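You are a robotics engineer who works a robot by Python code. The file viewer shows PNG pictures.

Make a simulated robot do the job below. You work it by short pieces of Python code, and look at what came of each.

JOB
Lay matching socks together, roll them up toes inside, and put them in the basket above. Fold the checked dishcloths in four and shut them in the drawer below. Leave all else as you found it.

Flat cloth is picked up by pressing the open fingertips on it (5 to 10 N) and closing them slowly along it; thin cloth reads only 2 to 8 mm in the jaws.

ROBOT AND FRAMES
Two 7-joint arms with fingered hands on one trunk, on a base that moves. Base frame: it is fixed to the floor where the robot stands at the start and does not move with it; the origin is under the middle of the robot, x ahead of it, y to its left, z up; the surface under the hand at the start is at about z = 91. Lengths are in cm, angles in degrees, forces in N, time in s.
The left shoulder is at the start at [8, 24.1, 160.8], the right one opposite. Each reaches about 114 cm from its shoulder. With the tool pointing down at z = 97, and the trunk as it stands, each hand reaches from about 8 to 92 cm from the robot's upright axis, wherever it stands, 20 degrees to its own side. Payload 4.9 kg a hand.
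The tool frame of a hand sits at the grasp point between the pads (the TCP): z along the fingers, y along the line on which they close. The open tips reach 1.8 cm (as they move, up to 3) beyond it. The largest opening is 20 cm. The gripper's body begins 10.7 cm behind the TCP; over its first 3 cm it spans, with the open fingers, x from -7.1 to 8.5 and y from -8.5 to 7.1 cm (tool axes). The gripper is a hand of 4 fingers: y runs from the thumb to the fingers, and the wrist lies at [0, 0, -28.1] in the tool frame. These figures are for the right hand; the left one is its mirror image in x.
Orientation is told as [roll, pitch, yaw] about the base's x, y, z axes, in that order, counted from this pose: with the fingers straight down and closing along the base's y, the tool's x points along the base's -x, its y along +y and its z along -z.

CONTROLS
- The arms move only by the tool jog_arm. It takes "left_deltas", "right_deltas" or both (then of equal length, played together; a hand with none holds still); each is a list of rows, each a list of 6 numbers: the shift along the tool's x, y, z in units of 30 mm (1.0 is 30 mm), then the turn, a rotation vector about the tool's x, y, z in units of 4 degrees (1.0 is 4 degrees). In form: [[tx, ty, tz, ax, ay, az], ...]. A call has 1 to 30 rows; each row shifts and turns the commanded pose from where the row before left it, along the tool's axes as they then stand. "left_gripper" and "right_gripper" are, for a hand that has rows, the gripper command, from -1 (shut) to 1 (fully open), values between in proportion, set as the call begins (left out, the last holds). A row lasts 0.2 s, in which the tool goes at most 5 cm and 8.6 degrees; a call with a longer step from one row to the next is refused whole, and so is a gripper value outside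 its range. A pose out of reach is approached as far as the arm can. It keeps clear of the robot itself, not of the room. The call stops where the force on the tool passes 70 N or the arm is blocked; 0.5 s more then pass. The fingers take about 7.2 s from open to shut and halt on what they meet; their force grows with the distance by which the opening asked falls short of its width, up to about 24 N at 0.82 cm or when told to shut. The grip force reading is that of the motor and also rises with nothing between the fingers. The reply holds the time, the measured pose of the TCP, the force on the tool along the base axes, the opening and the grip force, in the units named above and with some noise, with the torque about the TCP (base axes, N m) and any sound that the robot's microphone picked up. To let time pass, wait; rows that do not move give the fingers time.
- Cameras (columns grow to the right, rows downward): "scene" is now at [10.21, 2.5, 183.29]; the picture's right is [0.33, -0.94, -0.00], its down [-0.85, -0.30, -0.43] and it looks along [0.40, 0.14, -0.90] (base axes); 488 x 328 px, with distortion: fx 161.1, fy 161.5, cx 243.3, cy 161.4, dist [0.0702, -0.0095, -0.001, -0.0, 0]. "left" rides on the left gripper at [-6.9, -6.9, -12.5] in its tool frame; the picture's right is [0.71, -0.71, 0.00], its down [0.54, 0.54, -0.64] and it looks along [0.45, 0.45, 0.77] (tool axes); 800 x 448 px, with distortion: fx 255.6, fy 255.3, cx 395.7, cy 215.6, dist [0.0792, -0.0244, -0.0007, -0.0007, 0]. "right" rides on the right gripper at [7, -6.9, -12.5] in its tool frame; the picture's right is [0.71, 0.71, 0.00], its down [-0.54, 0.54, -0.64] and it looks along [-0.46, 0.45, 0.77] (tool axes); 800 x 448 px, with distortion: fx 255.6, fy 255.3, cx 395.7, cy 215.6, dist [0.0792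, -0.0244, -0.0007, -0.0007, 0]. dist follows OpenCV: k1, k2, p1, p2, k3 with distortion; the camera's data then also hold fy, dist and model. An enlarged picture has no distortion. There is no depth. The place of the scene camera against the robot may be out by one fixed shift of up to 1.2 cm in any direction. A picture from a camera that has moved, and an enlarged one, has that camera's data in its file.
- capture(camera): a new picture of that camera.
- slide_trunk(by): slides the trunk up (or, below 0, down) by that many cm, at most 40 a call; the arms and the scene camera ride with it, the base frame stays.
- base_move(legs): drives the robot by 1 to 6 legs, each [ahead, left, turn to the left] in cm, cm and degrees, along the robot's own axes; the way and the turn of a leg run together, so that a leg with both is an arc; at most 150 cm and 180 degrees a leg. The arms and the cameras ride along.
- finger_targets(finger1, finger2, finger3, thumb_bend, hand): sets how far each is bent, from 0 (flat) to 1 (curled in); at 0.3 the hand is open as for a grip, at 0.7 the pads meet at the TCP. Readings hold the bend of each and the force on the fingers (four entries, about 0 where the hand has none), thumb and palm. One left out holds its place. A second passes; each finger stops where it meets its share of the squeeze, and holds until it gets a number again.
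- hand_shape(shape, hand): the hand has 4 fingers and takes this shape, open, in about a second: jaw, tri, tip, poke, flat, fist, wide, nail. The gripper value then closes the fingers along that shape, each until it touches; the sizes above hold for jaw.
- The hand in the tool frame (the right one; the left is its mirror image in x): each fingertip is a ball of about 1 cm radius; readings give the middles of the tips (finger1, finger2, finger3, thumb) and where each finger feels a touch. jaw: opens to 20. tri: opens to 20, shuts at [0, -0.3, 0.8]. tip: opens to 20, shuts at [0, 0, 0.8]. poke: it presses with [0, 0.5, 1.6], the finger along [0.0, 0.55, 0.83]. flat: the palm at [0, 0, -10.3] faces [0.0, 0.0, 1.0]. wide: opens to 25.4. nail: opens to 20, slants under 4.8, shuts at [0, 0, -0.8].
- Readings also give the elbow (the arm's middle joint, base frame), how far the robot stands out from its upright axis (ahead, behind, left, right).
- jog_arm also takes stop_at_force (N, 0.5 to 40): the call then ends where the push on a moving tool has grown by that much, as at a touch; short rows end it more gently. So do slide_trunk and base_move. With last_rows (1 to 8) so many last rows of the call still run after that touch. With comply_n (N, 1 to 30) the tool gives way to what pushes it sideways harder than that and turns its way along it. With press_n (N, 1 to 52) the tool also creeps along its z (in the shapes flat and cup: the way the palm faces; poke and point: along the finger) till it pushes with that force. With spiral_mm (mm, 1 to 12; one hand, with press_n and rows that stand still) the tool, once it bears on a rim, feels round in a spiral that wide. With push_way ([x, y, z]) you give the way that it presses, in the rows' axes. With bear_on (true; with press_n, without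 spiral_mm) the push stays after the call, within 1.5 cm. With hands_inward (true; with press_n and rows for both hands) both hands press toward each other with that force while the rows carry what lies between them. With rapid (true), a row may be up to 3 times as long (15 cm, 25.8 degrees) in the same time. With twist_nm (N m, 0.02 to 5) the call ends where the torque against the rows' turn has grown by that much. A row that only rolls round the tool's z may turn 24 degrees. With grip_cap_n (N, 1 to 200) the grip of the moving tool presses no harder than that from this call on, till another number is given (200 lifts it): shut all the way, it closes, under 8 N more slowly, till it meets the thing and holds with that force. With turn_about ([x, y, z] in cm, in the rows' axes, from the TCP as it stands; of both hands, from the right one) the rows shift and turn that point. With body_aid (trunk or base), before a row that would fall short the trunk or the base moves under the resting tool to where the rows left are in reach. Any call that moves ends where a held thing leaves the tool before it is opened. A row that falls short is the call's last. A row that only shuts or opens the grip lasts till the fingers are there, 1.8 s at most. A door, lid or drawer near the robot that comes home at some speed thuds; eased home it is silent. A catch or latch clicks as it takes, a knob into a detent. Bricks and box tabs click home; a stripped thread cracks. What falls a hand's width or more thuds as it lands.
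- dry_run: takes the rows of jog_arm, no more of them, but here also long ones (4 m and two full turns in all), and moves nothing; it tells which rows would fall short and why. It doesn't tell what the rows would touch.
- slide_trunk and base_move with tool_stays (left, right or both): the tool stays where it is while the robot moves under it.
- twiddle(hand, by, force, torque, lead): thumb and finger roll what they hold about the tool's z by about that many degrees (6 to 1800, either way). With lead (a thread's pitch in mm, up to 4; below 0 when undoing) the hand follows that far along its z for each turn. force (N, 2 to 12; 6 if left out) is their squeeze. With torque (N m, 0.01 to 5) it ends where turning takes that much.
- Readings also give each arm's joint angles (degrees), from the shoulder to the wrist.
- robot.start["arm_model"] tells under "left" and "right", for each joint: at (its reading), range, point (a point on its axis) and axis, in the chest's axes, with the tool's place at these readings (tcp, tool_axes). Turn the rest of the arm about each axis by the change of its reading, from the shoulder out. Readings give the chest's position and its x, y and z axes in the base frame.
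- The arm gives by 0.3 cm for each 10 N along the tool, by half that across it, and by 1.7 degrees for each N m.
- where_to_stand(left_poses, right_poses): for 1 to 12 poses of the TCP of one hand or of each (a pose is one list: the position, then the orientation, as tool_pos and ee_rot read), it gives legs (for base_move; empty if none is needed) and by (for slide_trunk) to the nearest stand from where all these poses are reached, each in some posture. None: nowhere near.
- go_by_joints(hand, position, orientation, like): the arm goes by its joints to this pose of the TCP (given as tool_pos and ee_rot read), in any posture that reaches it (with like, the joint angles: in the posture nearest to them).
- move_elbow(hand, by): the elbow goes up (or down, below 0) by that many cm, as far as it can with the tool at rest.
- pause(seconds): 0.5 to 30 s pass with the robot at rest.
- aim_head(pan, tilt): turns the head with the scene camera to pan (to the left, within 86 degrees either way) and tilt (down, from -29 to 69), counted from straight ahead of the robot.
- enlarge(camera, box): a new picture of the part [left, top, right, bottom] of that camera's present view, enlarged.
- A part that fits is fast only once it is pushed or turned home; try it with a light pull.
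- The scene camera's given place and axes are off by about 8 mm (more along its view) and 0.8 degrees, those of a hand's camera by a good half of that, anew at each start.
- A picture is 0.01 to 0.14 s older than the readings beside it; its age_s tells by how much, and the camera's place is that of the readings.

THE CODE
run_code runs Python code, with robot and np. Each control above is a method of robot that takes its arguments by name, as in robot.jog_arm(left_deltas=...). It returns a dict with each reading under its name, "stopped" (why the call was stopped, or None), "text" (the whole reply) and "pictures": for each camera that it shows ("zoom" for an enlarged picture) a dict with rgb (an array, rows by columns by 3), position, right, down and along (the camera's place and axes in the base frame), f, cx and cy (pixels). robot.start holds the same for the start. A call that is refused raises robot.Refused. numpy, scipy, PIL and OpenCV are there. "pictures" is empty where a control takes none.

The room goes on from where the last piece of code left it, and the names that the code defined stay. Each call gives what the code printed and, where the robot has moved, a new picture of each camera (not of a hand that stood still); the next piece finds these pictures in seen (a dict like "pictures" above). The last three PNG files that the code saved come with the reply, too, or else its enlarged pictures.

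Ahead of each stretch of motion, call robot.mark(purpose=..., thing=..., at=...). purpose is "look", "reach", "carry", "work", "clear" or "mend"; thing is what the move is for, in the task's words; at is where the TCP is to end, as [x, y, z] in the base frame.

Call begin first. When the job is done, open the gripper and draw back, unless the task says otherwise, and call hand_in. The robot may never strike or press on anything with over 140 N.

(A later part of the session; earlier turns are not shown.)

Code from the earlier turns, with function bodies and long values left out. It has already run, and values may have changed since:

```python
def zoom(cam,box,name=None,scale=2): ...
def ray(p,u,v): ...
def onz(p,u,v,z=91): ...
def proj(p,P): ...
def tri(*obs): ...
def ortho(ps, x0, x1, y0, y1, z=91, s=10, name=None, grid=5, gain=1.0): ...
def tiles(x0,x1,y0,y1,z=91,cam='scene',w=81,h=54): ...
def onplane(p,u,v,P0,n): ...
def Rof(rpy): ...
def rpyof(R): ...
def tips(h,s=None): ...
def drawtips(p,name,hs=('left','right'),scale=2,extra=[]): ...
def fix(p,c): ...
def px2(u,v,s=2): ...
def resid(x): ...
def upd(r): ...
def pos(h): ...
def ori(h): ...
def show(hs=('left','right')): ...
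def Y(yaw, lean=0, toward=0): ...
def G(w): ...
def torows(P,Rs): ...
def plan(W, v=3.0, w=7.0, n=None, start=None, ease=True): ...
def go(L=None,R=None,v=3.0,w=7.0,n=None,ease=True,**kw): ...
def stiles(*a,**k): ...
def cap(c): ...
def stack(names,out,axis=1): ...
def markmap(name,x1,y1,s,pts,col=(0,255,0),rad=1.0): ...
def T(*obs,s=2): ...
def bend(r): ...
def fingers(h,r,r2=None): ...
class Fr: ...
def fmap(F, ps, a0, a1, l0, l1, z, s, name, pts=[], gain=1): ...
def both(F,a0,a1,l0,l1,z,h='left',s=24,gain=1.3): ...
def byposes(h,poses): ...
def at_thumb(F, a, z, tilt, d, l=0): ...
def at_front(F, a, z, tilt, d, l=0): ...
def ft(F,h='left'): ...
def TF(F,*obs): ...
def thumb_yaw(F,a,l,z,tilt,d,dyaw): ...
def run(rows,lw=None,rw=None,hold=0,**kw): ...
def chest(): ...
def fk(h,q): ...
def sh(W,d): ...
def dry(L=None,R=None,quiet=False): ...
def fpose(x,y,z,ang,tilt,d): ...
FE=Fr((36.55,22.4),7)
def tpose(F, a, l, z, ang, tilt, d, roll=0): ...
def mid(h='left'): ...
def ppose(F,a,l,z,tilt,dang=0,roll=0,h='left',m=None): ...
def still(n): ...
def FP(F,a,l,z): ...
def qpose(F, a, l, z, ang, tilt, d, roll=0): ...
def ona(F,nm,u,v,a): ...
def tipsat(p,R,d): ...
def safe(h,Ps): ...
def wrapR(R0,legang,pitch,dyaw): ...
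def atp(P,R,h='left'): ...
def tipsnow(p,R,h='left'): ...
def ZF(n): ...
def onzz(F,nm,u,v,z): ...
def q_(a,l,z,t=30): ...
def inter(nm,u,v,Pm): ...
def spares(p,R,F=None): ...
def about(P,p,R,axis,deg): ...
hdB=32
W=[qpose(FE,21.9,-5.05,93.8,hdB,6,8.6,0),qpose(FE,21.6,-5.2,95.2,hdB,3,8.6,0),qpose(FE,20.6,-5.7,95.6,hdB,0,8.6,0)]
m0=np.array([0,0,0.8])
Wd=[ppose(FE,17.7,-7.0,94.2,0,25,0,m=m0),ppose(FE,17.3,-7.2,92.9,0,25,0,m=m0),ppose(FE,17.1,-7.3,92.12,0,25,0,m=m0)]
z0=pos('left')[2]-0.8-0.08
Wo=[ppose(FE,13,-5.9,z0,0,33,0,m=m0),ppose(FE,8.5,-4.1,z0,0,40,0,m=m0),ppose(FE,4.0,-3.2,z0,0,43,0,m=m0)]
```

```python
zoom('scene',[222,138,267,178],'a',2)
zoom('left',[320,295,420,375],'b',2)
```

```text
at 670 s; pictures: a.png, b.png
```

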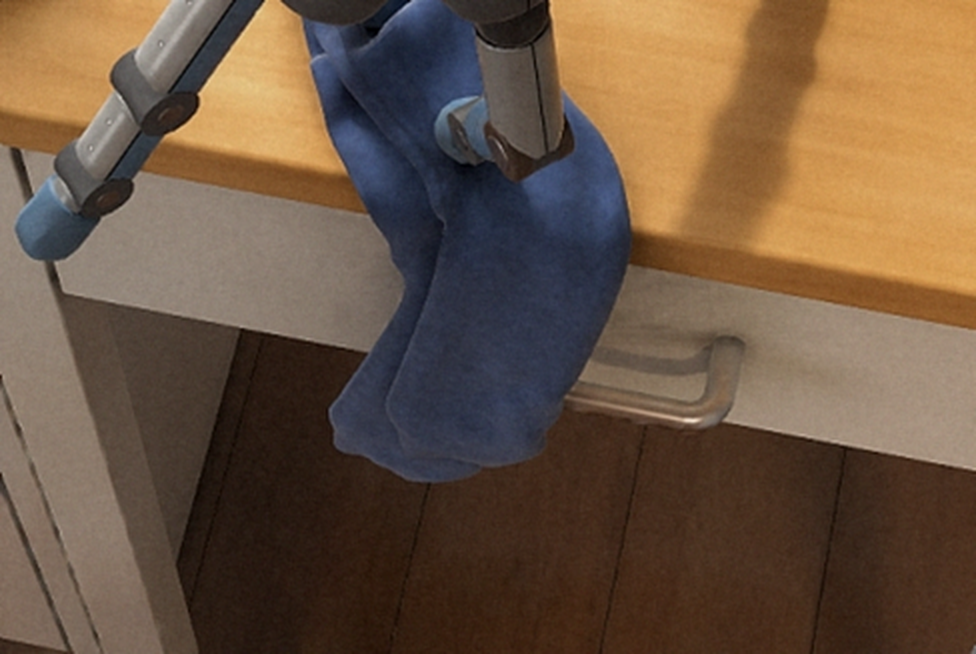

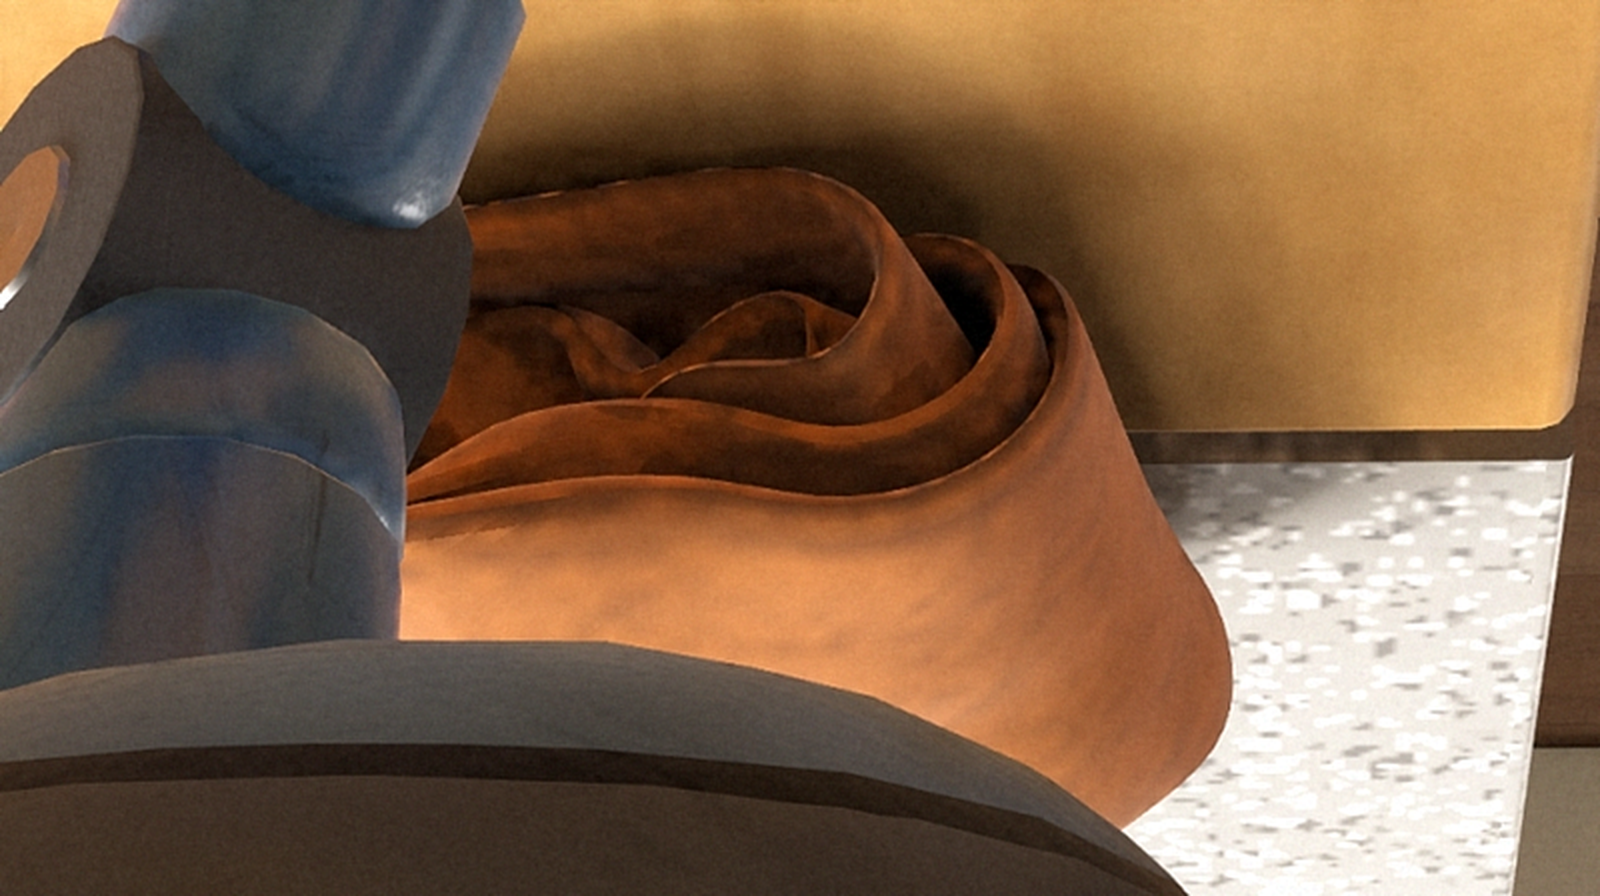

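```python
z0=pos('left')[2]-0.8
Wi=[ppose(FE,10,-3.5,z0+0.05,0,43,0,m=m0),ppose(FE,16.6,-4.0,z0+0.05,0,43,0,m=m0)]
print(spares(*Wi[-1]))
r=go(L=Wi,v=1.2,hold=2)
ft(FE); show(['left'])
zoom('scene',[222,118,267,162],'a',2)
both(FE,-6,28,-16,6,91.7)
```

```text
[array([ 26.6, -14.7,  94.5]), array([ 6.6,  6.7, 94.5])]
front,rear: [array([18.45, -1.97, 92.58]), array([14.28, -5.93, 92.47])]
t 673.3 stopped None
  left p [53.34, 20.48, 93.15] rpy [-0.6, 0.6, -39.9] F [-3.2, -2.1, 10.5] w 4.54 g 0.4 ff [0.0, 0.0, 0.1, 0.0, 0.0, 0.0]
     j [36.9, 83.5, -121.3, 90.1, 82.9, -59.2, 107.0] elb [30.8, 47.8, 143.3] tips [[-14.43, -0.09, -1.1], [0.06, 2.83, 0.54], [14.1, 0.03, -0.89], [0.02, -2.91, 0.71]]
at 673 s; pictures: scene, left, a.png, o.png
```

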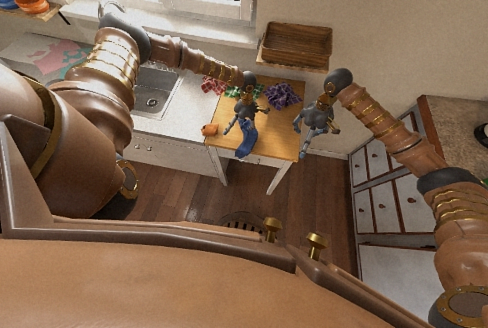

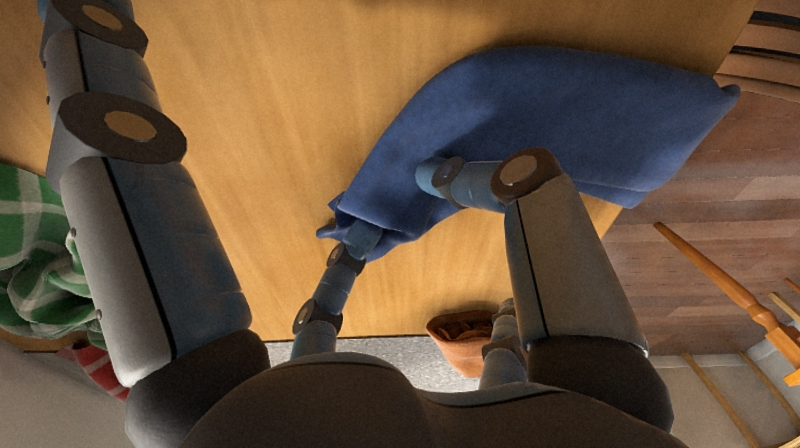

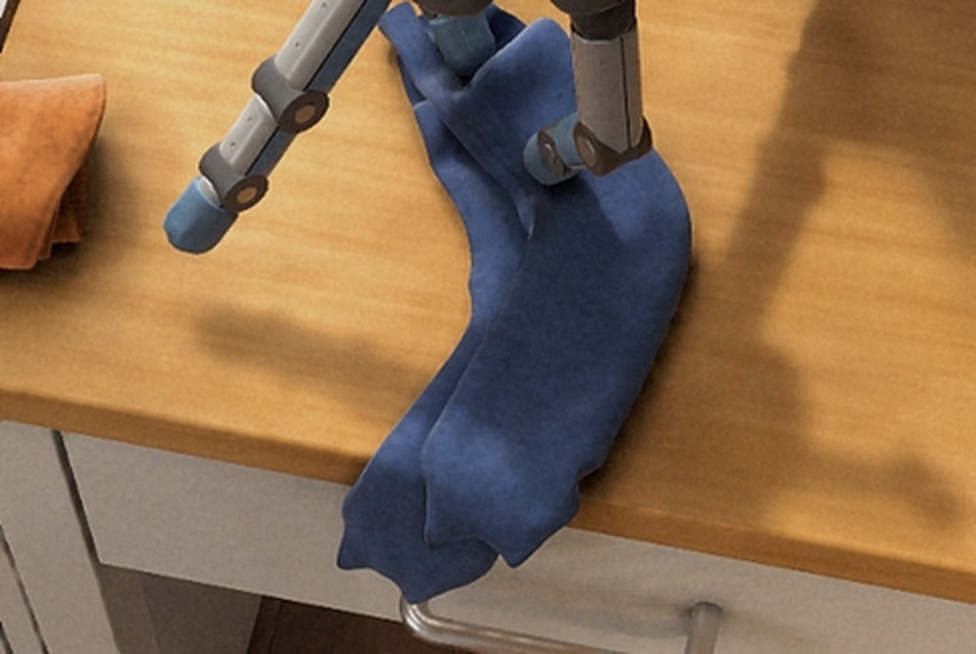

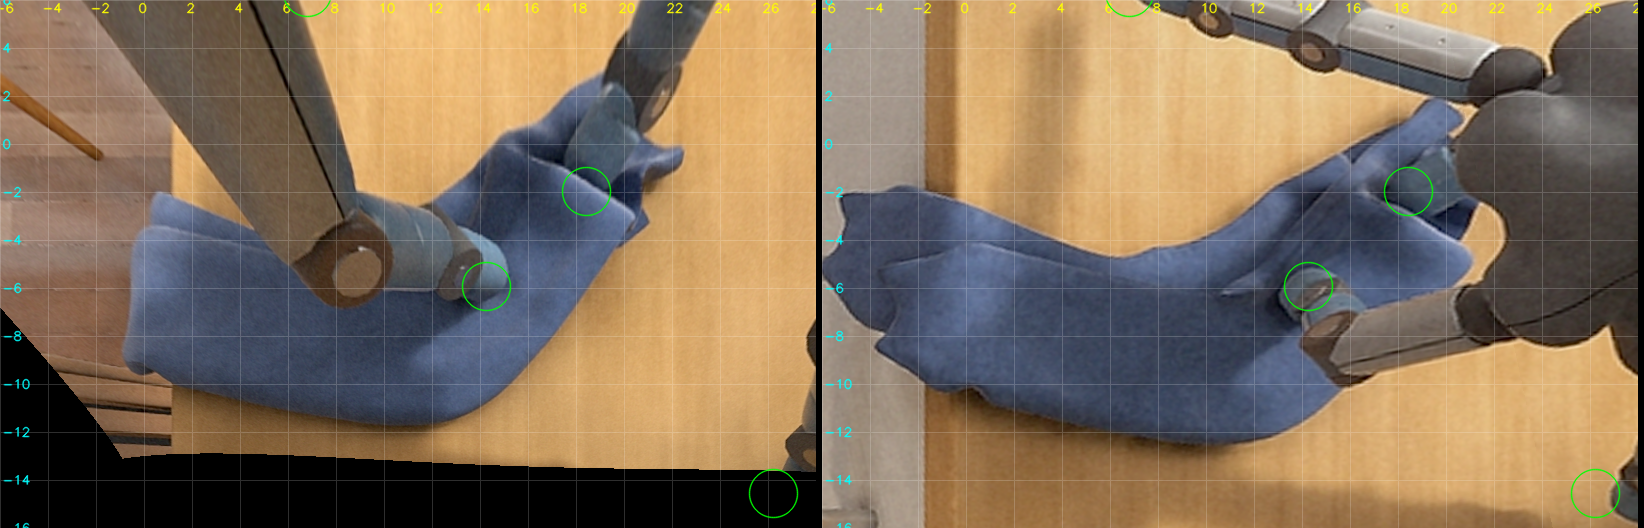

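```python
for nm,(u,v) in dict(L1=(412,603),L2=(340,567),Llobe=(345,500),U1=(515,567),U2=(428,545),Ulobe=(577,510)).items():
    print(nm,[np.round(ona(FE,'a',u,v,a),1) for a in (-1,-2,-3,-4)])
zoom('scene',[234,143,254,159],'c',2)
zoom('right',[540,120,680,240],'r',2)
```

```text
L1 [array([-1. , -3.2, 84.6]), array([-2. , -3.5, 86.7]), array([-3. , -3.8, 88.8]), array([-4. , -4. , 90.9])]
L2 [array([-1. , -0.3, 86.6]), array([-2. , -0.6, 88.6]), array([-3. , -1. , 90.7]), array([-4. , -1.3, 92.8])]
Llobe [array([-1. , -0.8, 92.4]), array([-2. , -1.1, 94.3]), array([-3. , -1.4, 96.2]), array([-4. , -1.8, 98.1])]
U1 [array([-1. , -7.4, 89.6]), array([-2. , -7.6, 91.5]), array([-3. , -7.8, 93.5]), array([-4. , -7.9, 95.5])]
U2 [array([-1., -4., 90.]), array([-2. , -4.2, 92. ]), array([-3. , -4.5, 93.9]), array([-4. , -4.7, 95.9])]
Ulobe [array([-1. , -9.6, 95.1]), array([-2. , -9.8, 96.9]), array([-3. , -9.9, 98.8]), array([ -4. , -10. , 100.6])]
at 673 s; pictures: c.png, r.png
```

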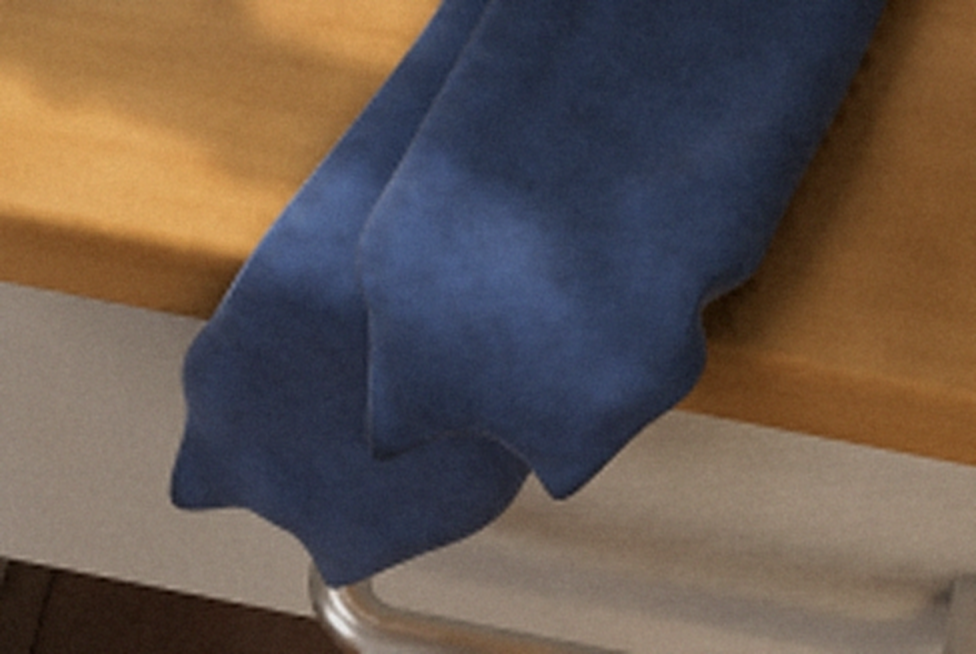

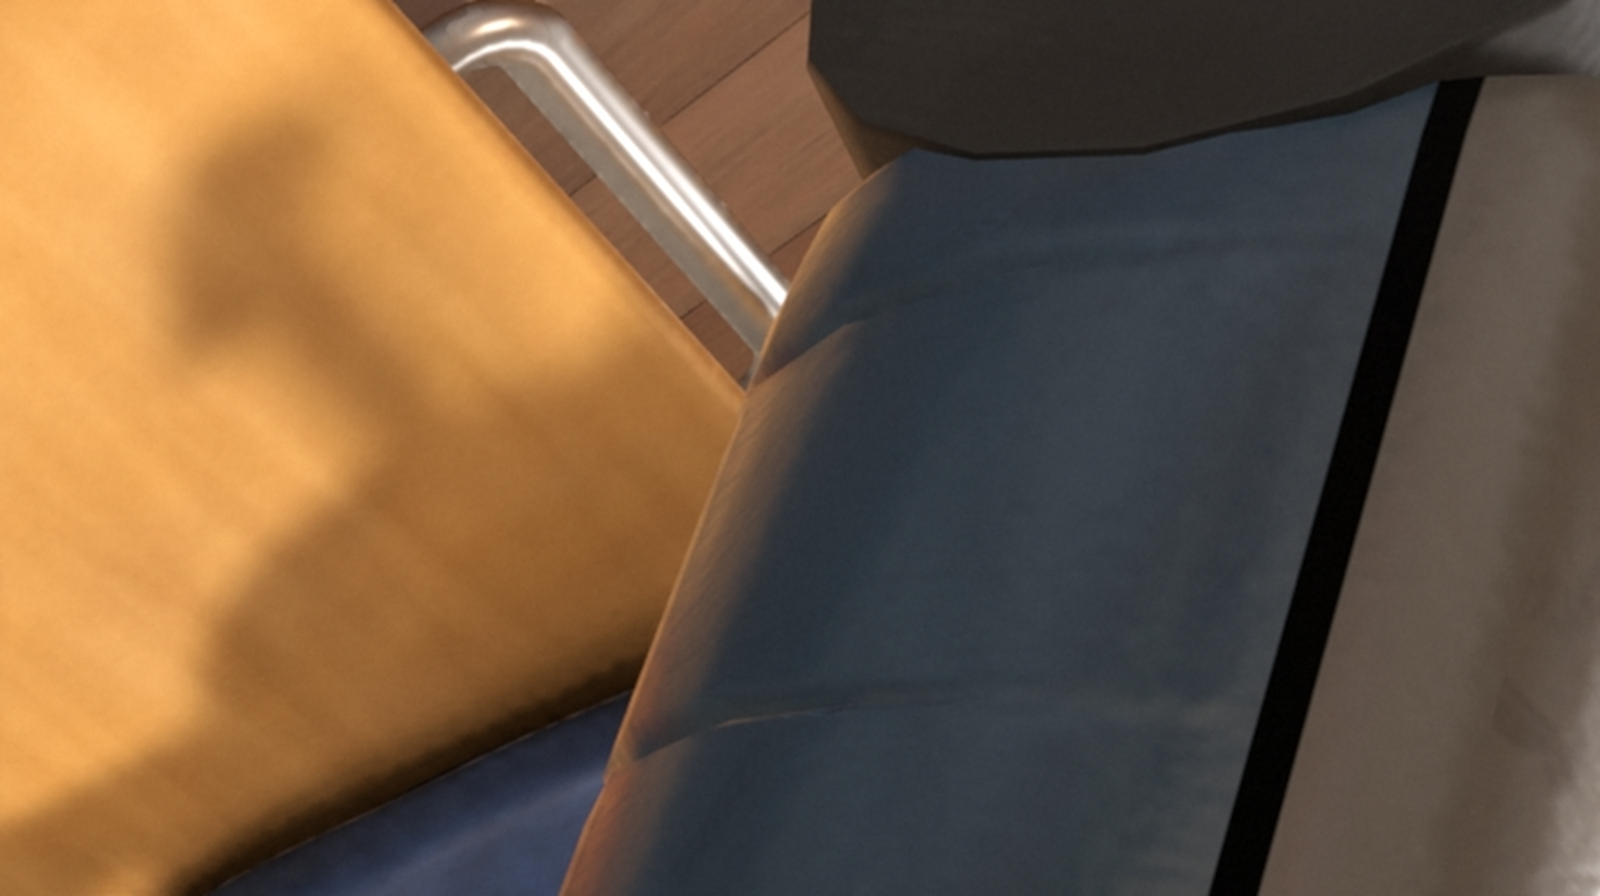

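```python
print(onzz(FE,'a',700,500,91.2),onzz(FE,'a',700,545,88.5),onzz(FE,'a',515,567,91.7),onzz(FE,'a',412,603,91.7))
print(onzz(FE,'c',560,498,91.7),onzz(FE,'c',335,585,91.7),onzz(FE,'c',900,385,91.2))
```

```text
[  0.63 -14.74  91.2 ] [  0.16 -15.06  88.5 ] [-3.79 -8.55 91.7 ] [-6.   -5.16 91.7 ]
[-3.82 -8.51 91.7 ] [-6.17 -5.17 91.7 ] [ -0.28 -13.71  91.2 ]
at 673 s; pictures: none, as the robot has not moved
```

```python
def ona(F,nm,u,v,a):
    p=ZF(nm); o=onz(p,u/2,v/2,91.0); c=np.array(p['position']); dv=o-c
    t=(a-(c-F.O)@F.u)/(dv@F.u); return F.of(c+t*dv)
for nm,(u,v) in dict(L1=(335,585),L2=(175,503),Llobe=(187,365),U1=(560,498),U2=(375,457),Ulobe=(705,350)).items():
    print(nm,[np.round(ona(FE,'c',u,v,a),1) for a in (-1,-2,-3,-4)])
```

```text
L1 [array([-1. , -3.8, 80.3]), array([-2. , -4.1, 82.5]), array([-3. , -4.3, 84.7]), array([-4. , -4.6, 86.9])]
L2 [array([-1. , -0.8, 82.6]), array([-2. , -1.1, 84.7]), array([-3. , -1.5, 86.9]), array([-4. , -1.8, 89. ])]
Llobe [array([-1. , -1.3, 88.3]), array([-2. , -1.6, 90.4]), array([-3. , -1.9, 92.4]), array([-4. , -2.3, 94.4])]
U1 [array([-1. , -8. , 85.9]), array([-2. , -8.2, 87.9]), array([-3. , -8.4, 90. ]), array([-4. , -8.5, 92.1])]
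U2 [array([-1. , -4.6, 86.1]), array([-2. , -4.9, 88.2]), array([-3. , -5.1, 90.2]), array([-4. , -5.4, 92.3])]
Ulobe [array([ -1. , -10.4,  92.5]), array([ -2. , -10.5,  94.4]), array([ -3. , -10.6,  96.3]), array([ -4. , -10.7,  98.2])]
at 673 s; pictures: none, as the robot has not moved
```

```python
def two(F,Pt,Pf,zt,zf,roll=0):
    # pose with the thumb at Pt=(a,l), the front finger at Pf
    dv=np.array([Pf[0]-Pt[0],Pf[1]-Pt[1],zf-zt]); d=np.linalg.norm(dv)
    hd=F.ang+np.degrees(np.arctan2(dv[1],dv[0])); tilt=-np.degrees(np.arcsin(dv[2]/d))
    return tpose(F,Pt[0],Pt[1],zt,hd,tilt,d,roll),d
(Pa,da)=two(FE,(3.3,-10.2),(11.3,-3.1),92.25,92.2)
(Pb,db)=two(FE,(0.9,-8.2),(11.3,-3.1),92.3,92.2)
print(da,db)
up=lambda P,h:(P[0]+[0,0,h],P[1])
cur=(pos('left'),ori('left'))
W=[up(cur,2.2),(cur[0]*0.6+Pa[0]*0.4+[0,0,3.6],Pa[1]),up(Pa,2.6),up(Pa,0.8),Pa]
if dry(L=W+[Pb]):
    robot.mark(purpose='mend',thing='blue socks',at=list(Pb[0]))
    r=go(L=W[:1],v=1.5,ease=False)
    r=go(L=W[1:4],v=1.5,lw=da-1.9)
    ft(FE); both(FE,-6,28,-16,6,91.7)
```

```text
10.696377891604241 11.583609109426993
every row is in reach
STOPPED: stopped in row 2 (left hand): the held thing left the tool; the commanded pose is now the measured one
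front,rear: [array([11.29, -3.15, 93.01]), array([  3.33, -10.16,  93.08])]
at 677 s; pictures: scene, left, o.png
```

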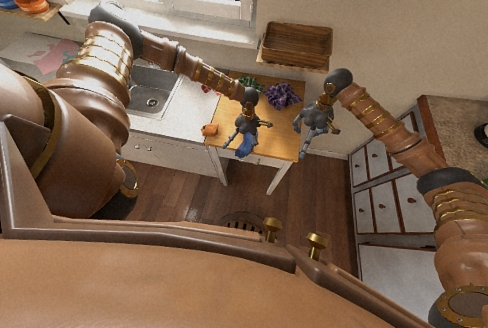

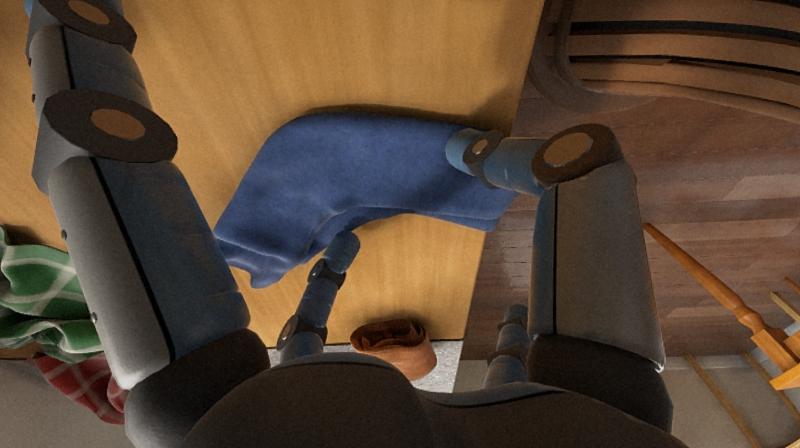

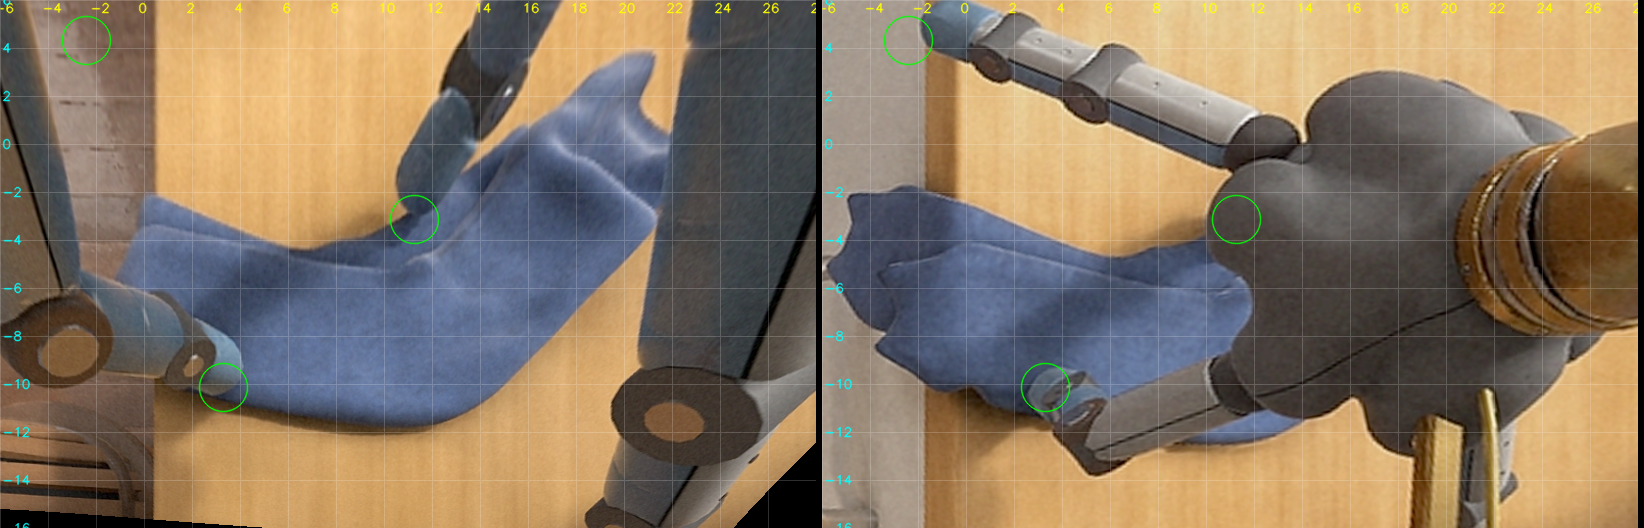

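```python
(Pa,da)=two(FE,(3.4,-10.2),(11.5,-3.4),92.2,92.15)
r=run(safe('left',[up(Pa,0.25),Pa]),hold=2); ft(FE); show(['left'])
Ps=[]
for f in (0.2,0.45,0.7,0.9,1.0):
    Ps.append(two(FE,(3.4-2.55*f,-10.2+2.1*f),(11.5,-3.4),92.22+0.15*f,92.15)[0])
db=two(FE,(0.85,-8.1),(11.5,-3.4),92.3,92.15)[1]
r=run(safe('left',Ps),lw=db-1.9,hold=1); ft(FE); show(['left'])
both(FE,-6,28,-16,6,91.7)
zoom('scene',[234,143,254,159],'c',2)
```

```text
max step 0.6642103043553318 1.6061079516801002
front,rear: [array([11.61, -3.49, 92.36]), array([  3.47, -10.29,  92.31])]
t 677.8 stopped None
  left p [44.84, 16.52, 93.13] rpy [0.1, -0.2, -42.9] F [0.5, 0.0, 6.2] w 8.76 g 0.0 ff [0.0, 0.1, 0.0, 0.1, 0.1, 0.0]
     j [37.7, 84.7, -124.6, 104.9, 73.6, -58.3, 120.7] elb [30.5, 48.5, 144.1] tips [[-14.61, 0.04, -1.32], [-0.07, 5.29, 0.78], [14.6, -0.02, -1.35], [-0.03, -5.31, 0.81]]
max step 0.42599061927038906 4.202774643275968
front,rear: [array([10.97, -3.62, 92.34]), array([ 0.75, -8.12, 92.4 ])]
t 679.5 stopped None
  left p [43.3, 17.42, 93.11] rpy [-0.9, 0.1, -59.1] F [-1.4, -1.0, 5.4] w 9.33 g 0.0 ff [0.1, 0.0, 0.0, 0.0, 0.0, 0.0]
     j [38.2, 86.6, -126.7, 106.8, 74.8, -56.2, 105.0] elb [30.3, 49.0, 145.3] tips [[-14.38, 0.06, -1.27], [-0.02, 5.34, 0.69], [14.52, 0.05, -1.29], [0.01, -5.83, 0.8]]
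at 680 s; pictures: scene, left, o.png, c.png
```

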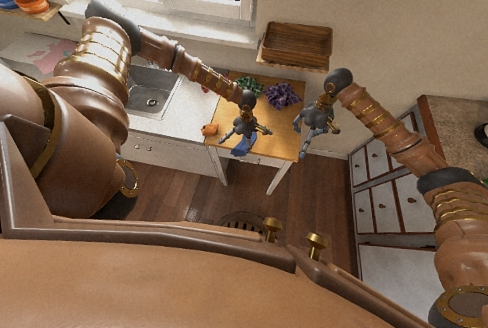

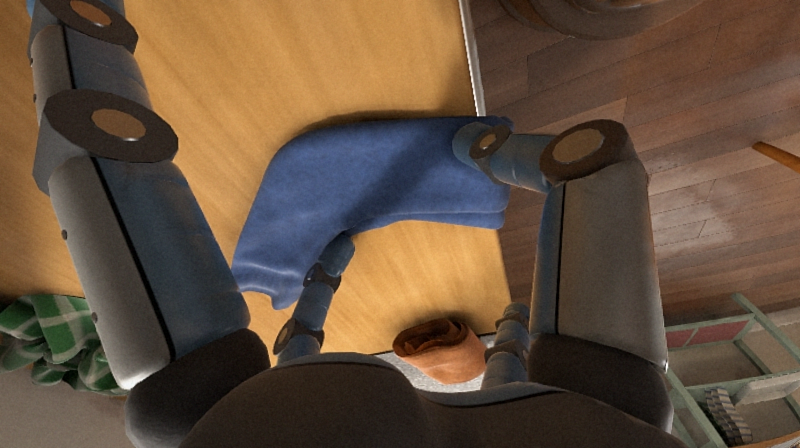

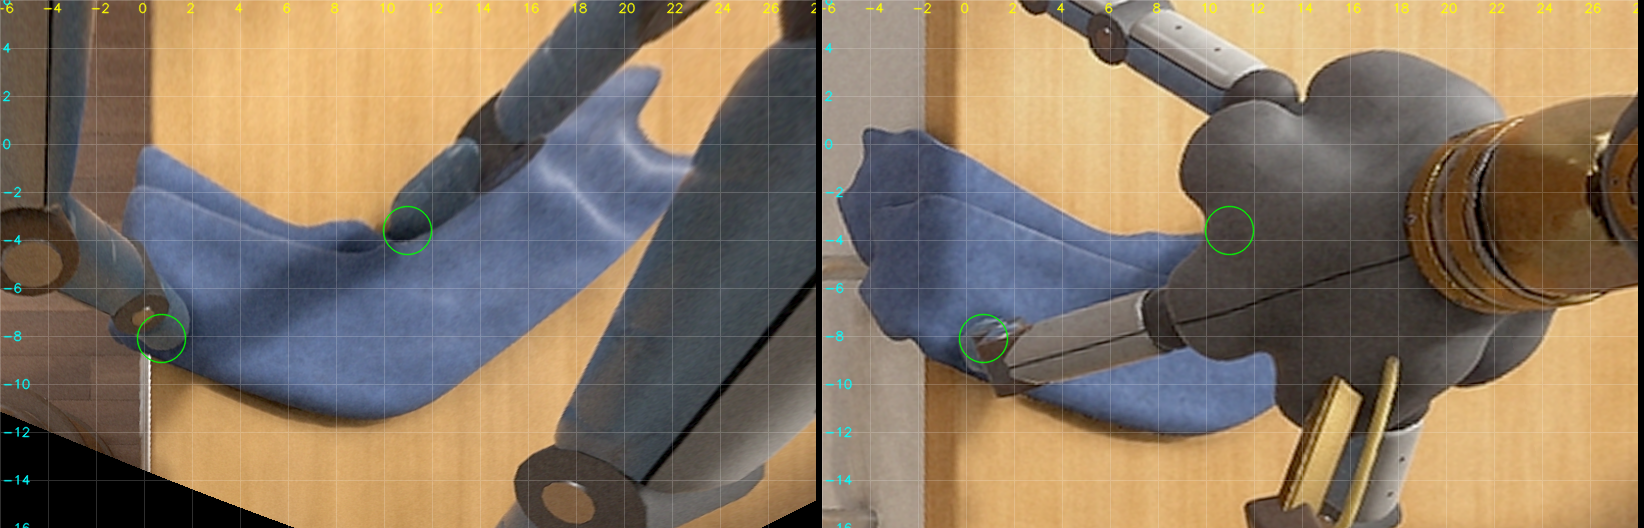

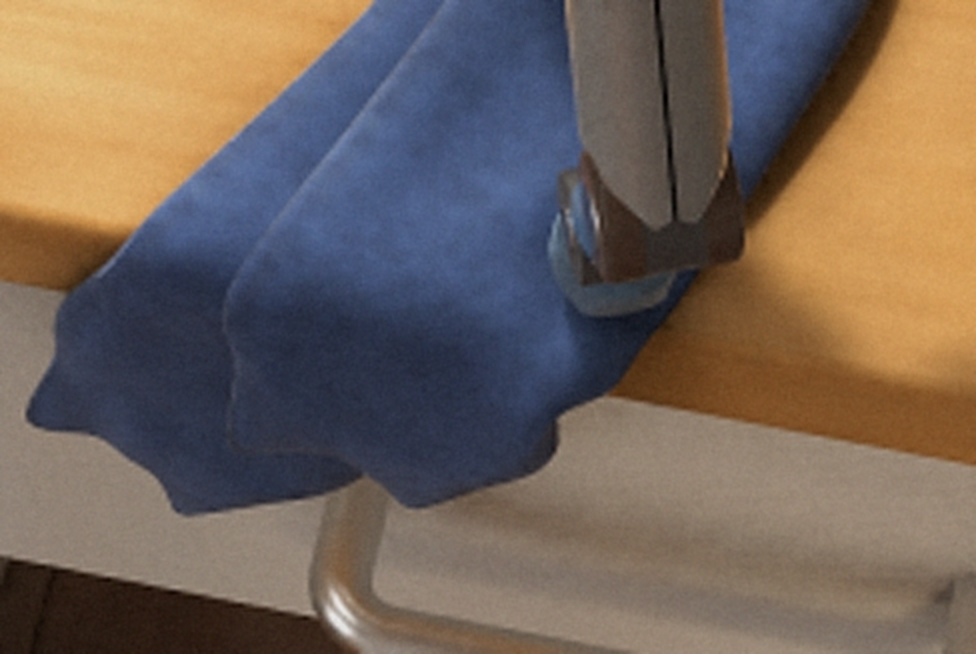

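```python
cur=(pos('left'),ori('left'))
hB=-12
W=[up(cur,2.5),qpose(FE,6.5,-5.0,97.0,12,-14,10.5,3),qpose(FE,1.6,-5.6,96.0,hB,-35,9.4,9),qpose(FE,1.5,-5.6,93.4,hB,-37,9.4,9),qpose(FE,1.5,-5.6,92.15,hB,-37,9.4,9)]
Wd=[qpose(FE,2.6,-6.8,92.15,hB,-38.5,9.4,9),qpose(FE,3.7,-7.8,92.15,hB,-40,9.4,9)]
for w in W[1:]+Wd: print(spares(*w),np.round(FE.of(w[0]+w[1]@np.array([0,-4.7,0.8])),1))
print(dry(L=W+Wd+[tpose(FE,-1.1,-5,87.6,hB,-42,7,9),tpose(FE,-1.1,-5,91.5,hB,-42,4,9)]))
```

```text
[array([  2.2, -20.1,  97. ]), array([-0.3,  9. , 98.5])] [-3.1 -5.7 94.6]
[array([ -7.8, -17.4,  92.8]), array([ 1.6,  9.8, 97.3])] [-5.4 -2.3 90.7]
[array([ -7.9, -17.4,  90. ]), array([ 1.5,  9.8, 94.5])] [-5.3 -2.3 87.8]
[array([ -7.9, -17.4,  88.7]), array([ 1.5,  9.8, 93.3])] [-5.3 -2.3 86.6]
[array([ -6.7, -18.6,  88.6]), array([ 2.6,  8.6, 93.2])] [-4.1 -3.5 86.4]
[array([ -5.6, -19.6,  88.5]), array([ 3.8,  7.7, 93. ])] [-2.8 -4.6 86.2]
every row is in reach
True
at 680 s; pictures: scene
```

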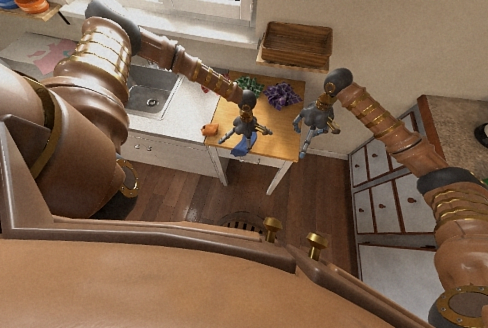

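```python
robot.mark(purpose='reach',thing='blue socks',at=list(W[-1][0]))
r=go(L=W[:1],v=1.6,ease=False)
r=go(L=W[1:],v=1.6,lw=7.5,hold=1); ft(FE); show(['left'])
zoom('left',[290,60,530,290],'c',2)
robot.mark(purpose='work',thing='blue socks',at=list(Wd[-1][0]))
r=go(L=Wd,v=0.9,hold=1,ease=False); ft(FE); show(['left'])
zoom('left',[290,60,530,290],'b',2)
fmap(FE,stiles(30,66,2,36),-6,26,-16,6,91.8,30,'o2',tips('left'),1.6)
```

```text
front,rear: [array([ 1.56, -5.64, 92.33]), array([-5.32, -2.37, 86.73])]
t 684.5 stopped None
  left p [34.62, 18.2, 90.11] rpy [37.4, 8.7, -102.0] F [-2.0, -1.1, 2.6] w 7.64 g 0.0 ff [0.1, 0.0, 0.0, 0.1, 0.0, 0.1]
     j [48.3, 72.1, -147.1, 128.0, -3.4, -77.1, 101.7] elb [22.6, 53.6, 133.5] tips [[-14.59, -0.03, -1.28], [0.02, 4.8, 0.85], [14.59, -0.01, -1.31], [0.02, -4.66, 0.75]]
front,rear: [array([ 3.79, -7.8 , 92.22]), array([-2.85, -4.5 , 86.32])]
t 686.1 stopped None
  left p [37.16, 16.37, 89.85] rpy [40.1, 9.0, -102.2] F [-3.3, -1.1, 5.7] w 7.58 g 0.0 ff [0.0, 0.0, 0.1, 0.0, 0.1, 0.1]
     j [46.6, 70.4, -144.9, 124.9, -4.6, -76.9, 101.0] elb [23.2, 52.2, 132.4] tips [[-14.59, -0.03, -1.28], [0.02, 4.81, 0.92], [14.59, -0.01, -1.31], [0.02, -4.66, 0.75]]
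at 686 s; pictures: scene, left, c.png, b.png, o2.png
```

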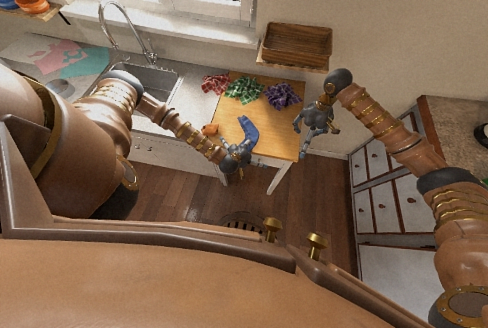

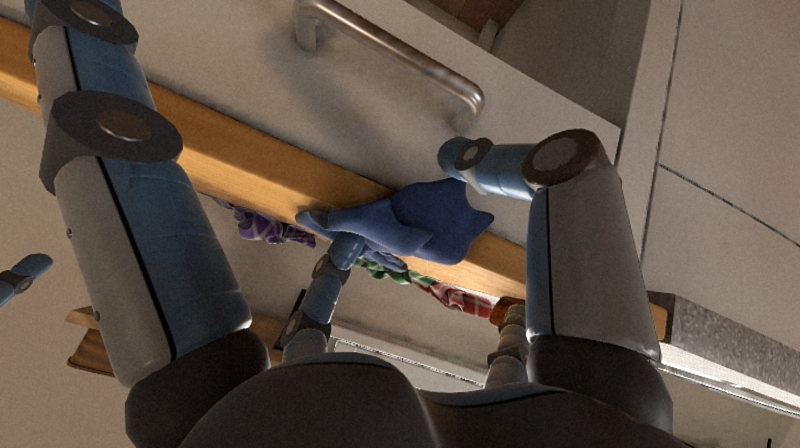

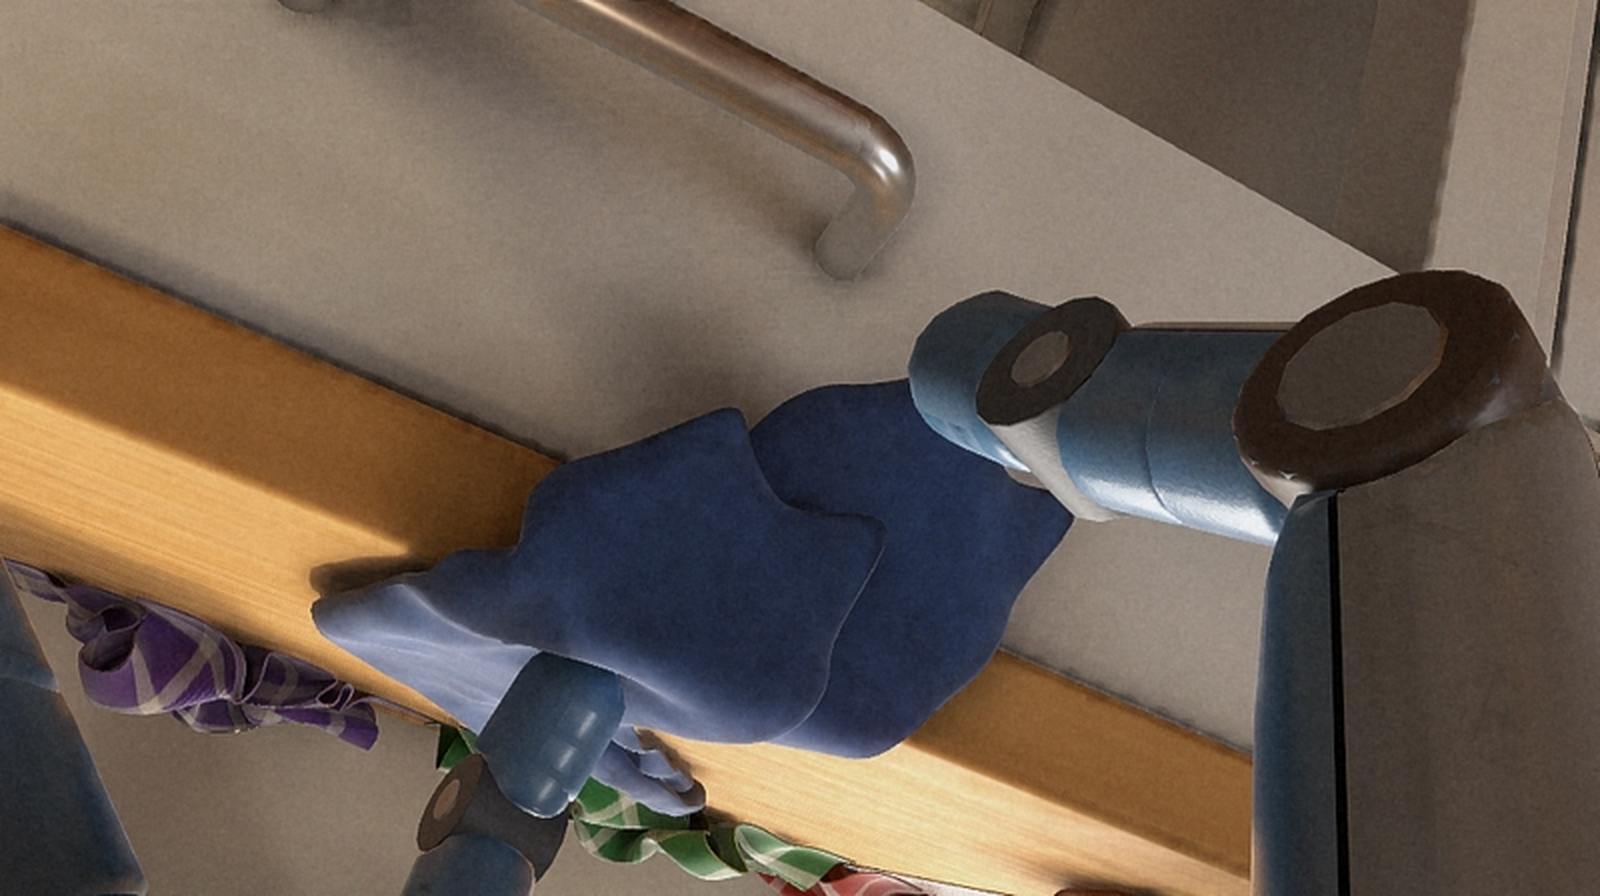

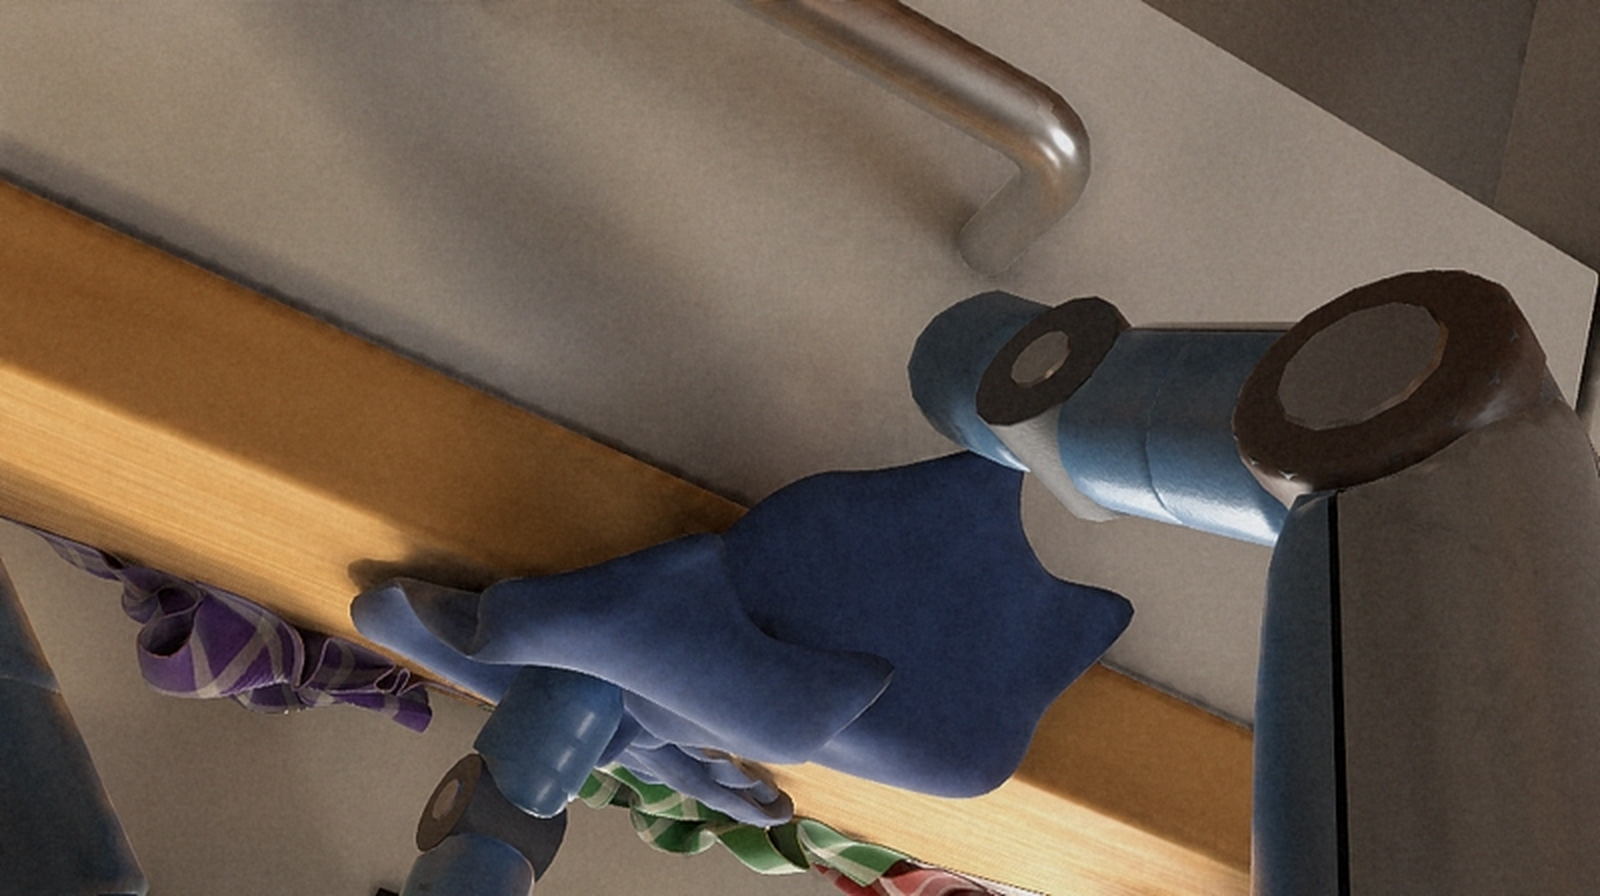

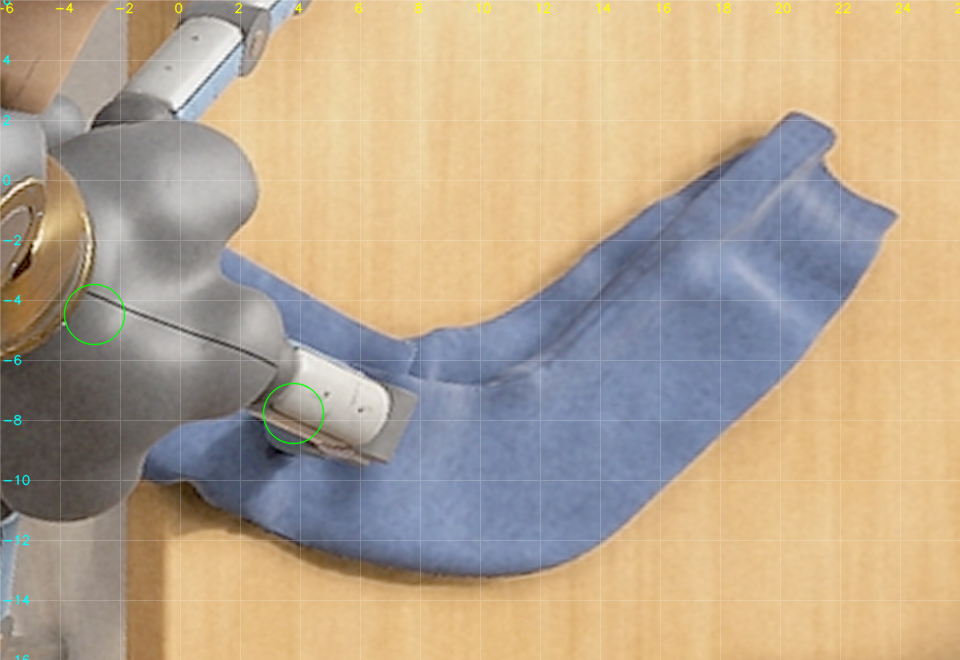

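```python
for nm,(u,v) in dict(L1=(1000,450),L2=(1130,605),Lr=(790,485),Ll=(1035,735),U1=(720,535),U2=(890,665),Ur=(490,590),Ul=(800,760)).items():
    print(nm,[np.round(ona(FE,'b',u,v,a),1) for a in (-1,-2,-3,-4)])
```

```text
L1 [array([-1. , -2.9, 86.5]), array([-2. , -3.4, 87. ]), array([-3. , -3.8, 87.5]), array([-4. , -4.2, 88. ])]
L2 [array([-1.,  0., 88.]), array([-2. , -0.6, 88.4]), array([-3. , -1.2, 88.8]), array([-4. , -1.8, 89.2])]
Lr [array([-1. , -6. , 88.5]), array([-2. , -6.2, 88.9]), array([-3. , -6.4, 89.3]), array([-4. , -6.6, 89.6])]
Ll [array([-1. , -0.9, 90.6]), array([-2. , -1.5, 90.9]), array([-3. , -2. , 91.1]), array([-4. , -2.6, 91.3])]
U1 [array([-1. , -6.7, 89.7]), array([-2. , -6.9, 90. ]), array([-3. , -7. , 90.3]), array([-4. , -7.2, 90.6])]
U2 [array([-1. , -3.6, 90.5]), array([-2. , -3.9, 90.7]), array([-3. , -4.3, 91. ]), array([-4. , -4.7, 91.2])]
Ur [array([-1. , -9.4, 91.7]), array([-2. , -9.4, 91.9]), array([-3. , -9.3, 92. ]), array([-4. , -9.3, 92.2])]
Ul [array([-1. , -4.4, 92.3]), array([-2. , -4.7, 92.4]), array([-3. , -5. , 92.5]), array([-4. , -5.4, 92.6])]
at 686 s; pictures: none, as the robot has not moved
```

```python
cur=(pos('left'),ori('left'))
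(Pa,da)=two(FE,(1.4,-1.0),(4.6,-11.4),92.12,92.2)
print(da,rpyof(Pa[1]),spares(*Pa))
W=[qpose(FE,3.4,-7.9,94.0,hB,-39,9.5,9),qpose(FE,2.6,-8.8,96.3,-28,-24,10.2,5),qpose(FE,3.6,-10.6,96.0,-52,-7,10.8,2),up(Pa,1.6),up(Pa,0.3),Pa]
rows=plan({'left':W},1.5,7); print(len(rows['left']))
for i,(p,R) in enumerate(zip(*plan.poses['left'])):
    d=min(9.5+0.55*i,da); print(np.round(FE.of(p+R@np.array([0,-d/2,0.8])),1),np.round(FE.of(p+R@np.array([0,d/2,0.8])),1),spares(p,R))
print(dry(L=W))
```

```text
10.881470488863167 [   0.42    0.   -155.9 ] [array([-11. , -10.5,  94.3]), array([16.9, -1.9, 94.3])]
15
[-2.9 -4.5 86.2] [ 3.7 -7.8 92.3] [array([ -5.7, -19.5,  88.5]), array([ 3.8,  7.7, 93.1])]
[-3.1 -4.4 86.3] [ 3.8 -7.9 92.7] [array([ -5.7, -19.6,  88.8]), array([ 3.7,  7.7, 93.4])]
[-3.5 -4.4 86.9] [ 3.9 -8.1 93.6] [array([ -5.8, -19.7,  89.5]), array([ 3.6,  7.6, 94.1])]
[-3.9 -4.3 88. ] [ 3.8 -8.2 94.6] [array([ -6.3, -19.6,  90.7]), array([ 3.7,  7.5, 95.2])]
[-4.4 -3.8 89.6] [ 3.5 -8.5 95.5] [array([ -7.8, -19. ,  92.3]), array([ 4.6,  7.2, 96.3])]
[-4.9 -3.4 91.1] [ 3.1 -8.7 96.2] [array([ -9.3, -18.2,  93.8]), array([ 5.5,  6.8, 97.1])]
[-5.1 -2.9 92.1] [ 2.8 -9.  96.4] [array([-10.4, -17.4,  94.9]), array([ 6.6,  6.2, 97.5])]
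[-4.7 -2.4 92.9] [ 2.8 -9.4 96.5] [array([-11.2, -16.5,  95.4]), array([ 8.1,  5.3, 97.9])]
[-4.  -2.  93.6] [ 3.  -9.8 96.5] [array([-11.7, -15.5,  95.9]), array([ 9.7,  4.3, 98.2])]
[-3.  -1.7 94.2] [  3.3 -10.2  96.3] [array([-11.8, -14.5,  96.4]), array([11.4,  3.1, 98.2])]
[-2.  -1.4 94.6] [  3.6 -10.6  96. ] [array([-11.8, -13.4,  96.9]), array([13. ,  1.9, 98. ])]
[-0.5 -1.2 94.6] [  4.1 -11.   95.4] [array([-11.5, -12.3,  96.7]), array([14.9,  0.3, 97.5])]
[ 1.1 -1.1 94. ] [  4.7 -11.3  94.3] [array([-10.9, -11. ,  96.1]), array([16.6, -1.3, 96.4])]
[ 1.4 -1.  93.1] [  4.6 -11.4  93.2] [array([-11. , -10.5,  95.3]), array([16.9, -1.9, 95.3])]
[ 1.4 -1.  92.4] [  4.6 -11.4  92.4] [array([-11. , -10.5,  94.5]), array([16.9, -1.9, 94.5])]
[ 1.4 -1.  92.1] [  4.6 -11.4  92.2] [array([-11. , -10.5,  94.3]), array([16.9, -1.9, 94.3])]
every row is in reach
True
at 686 s; pictures: scene
```

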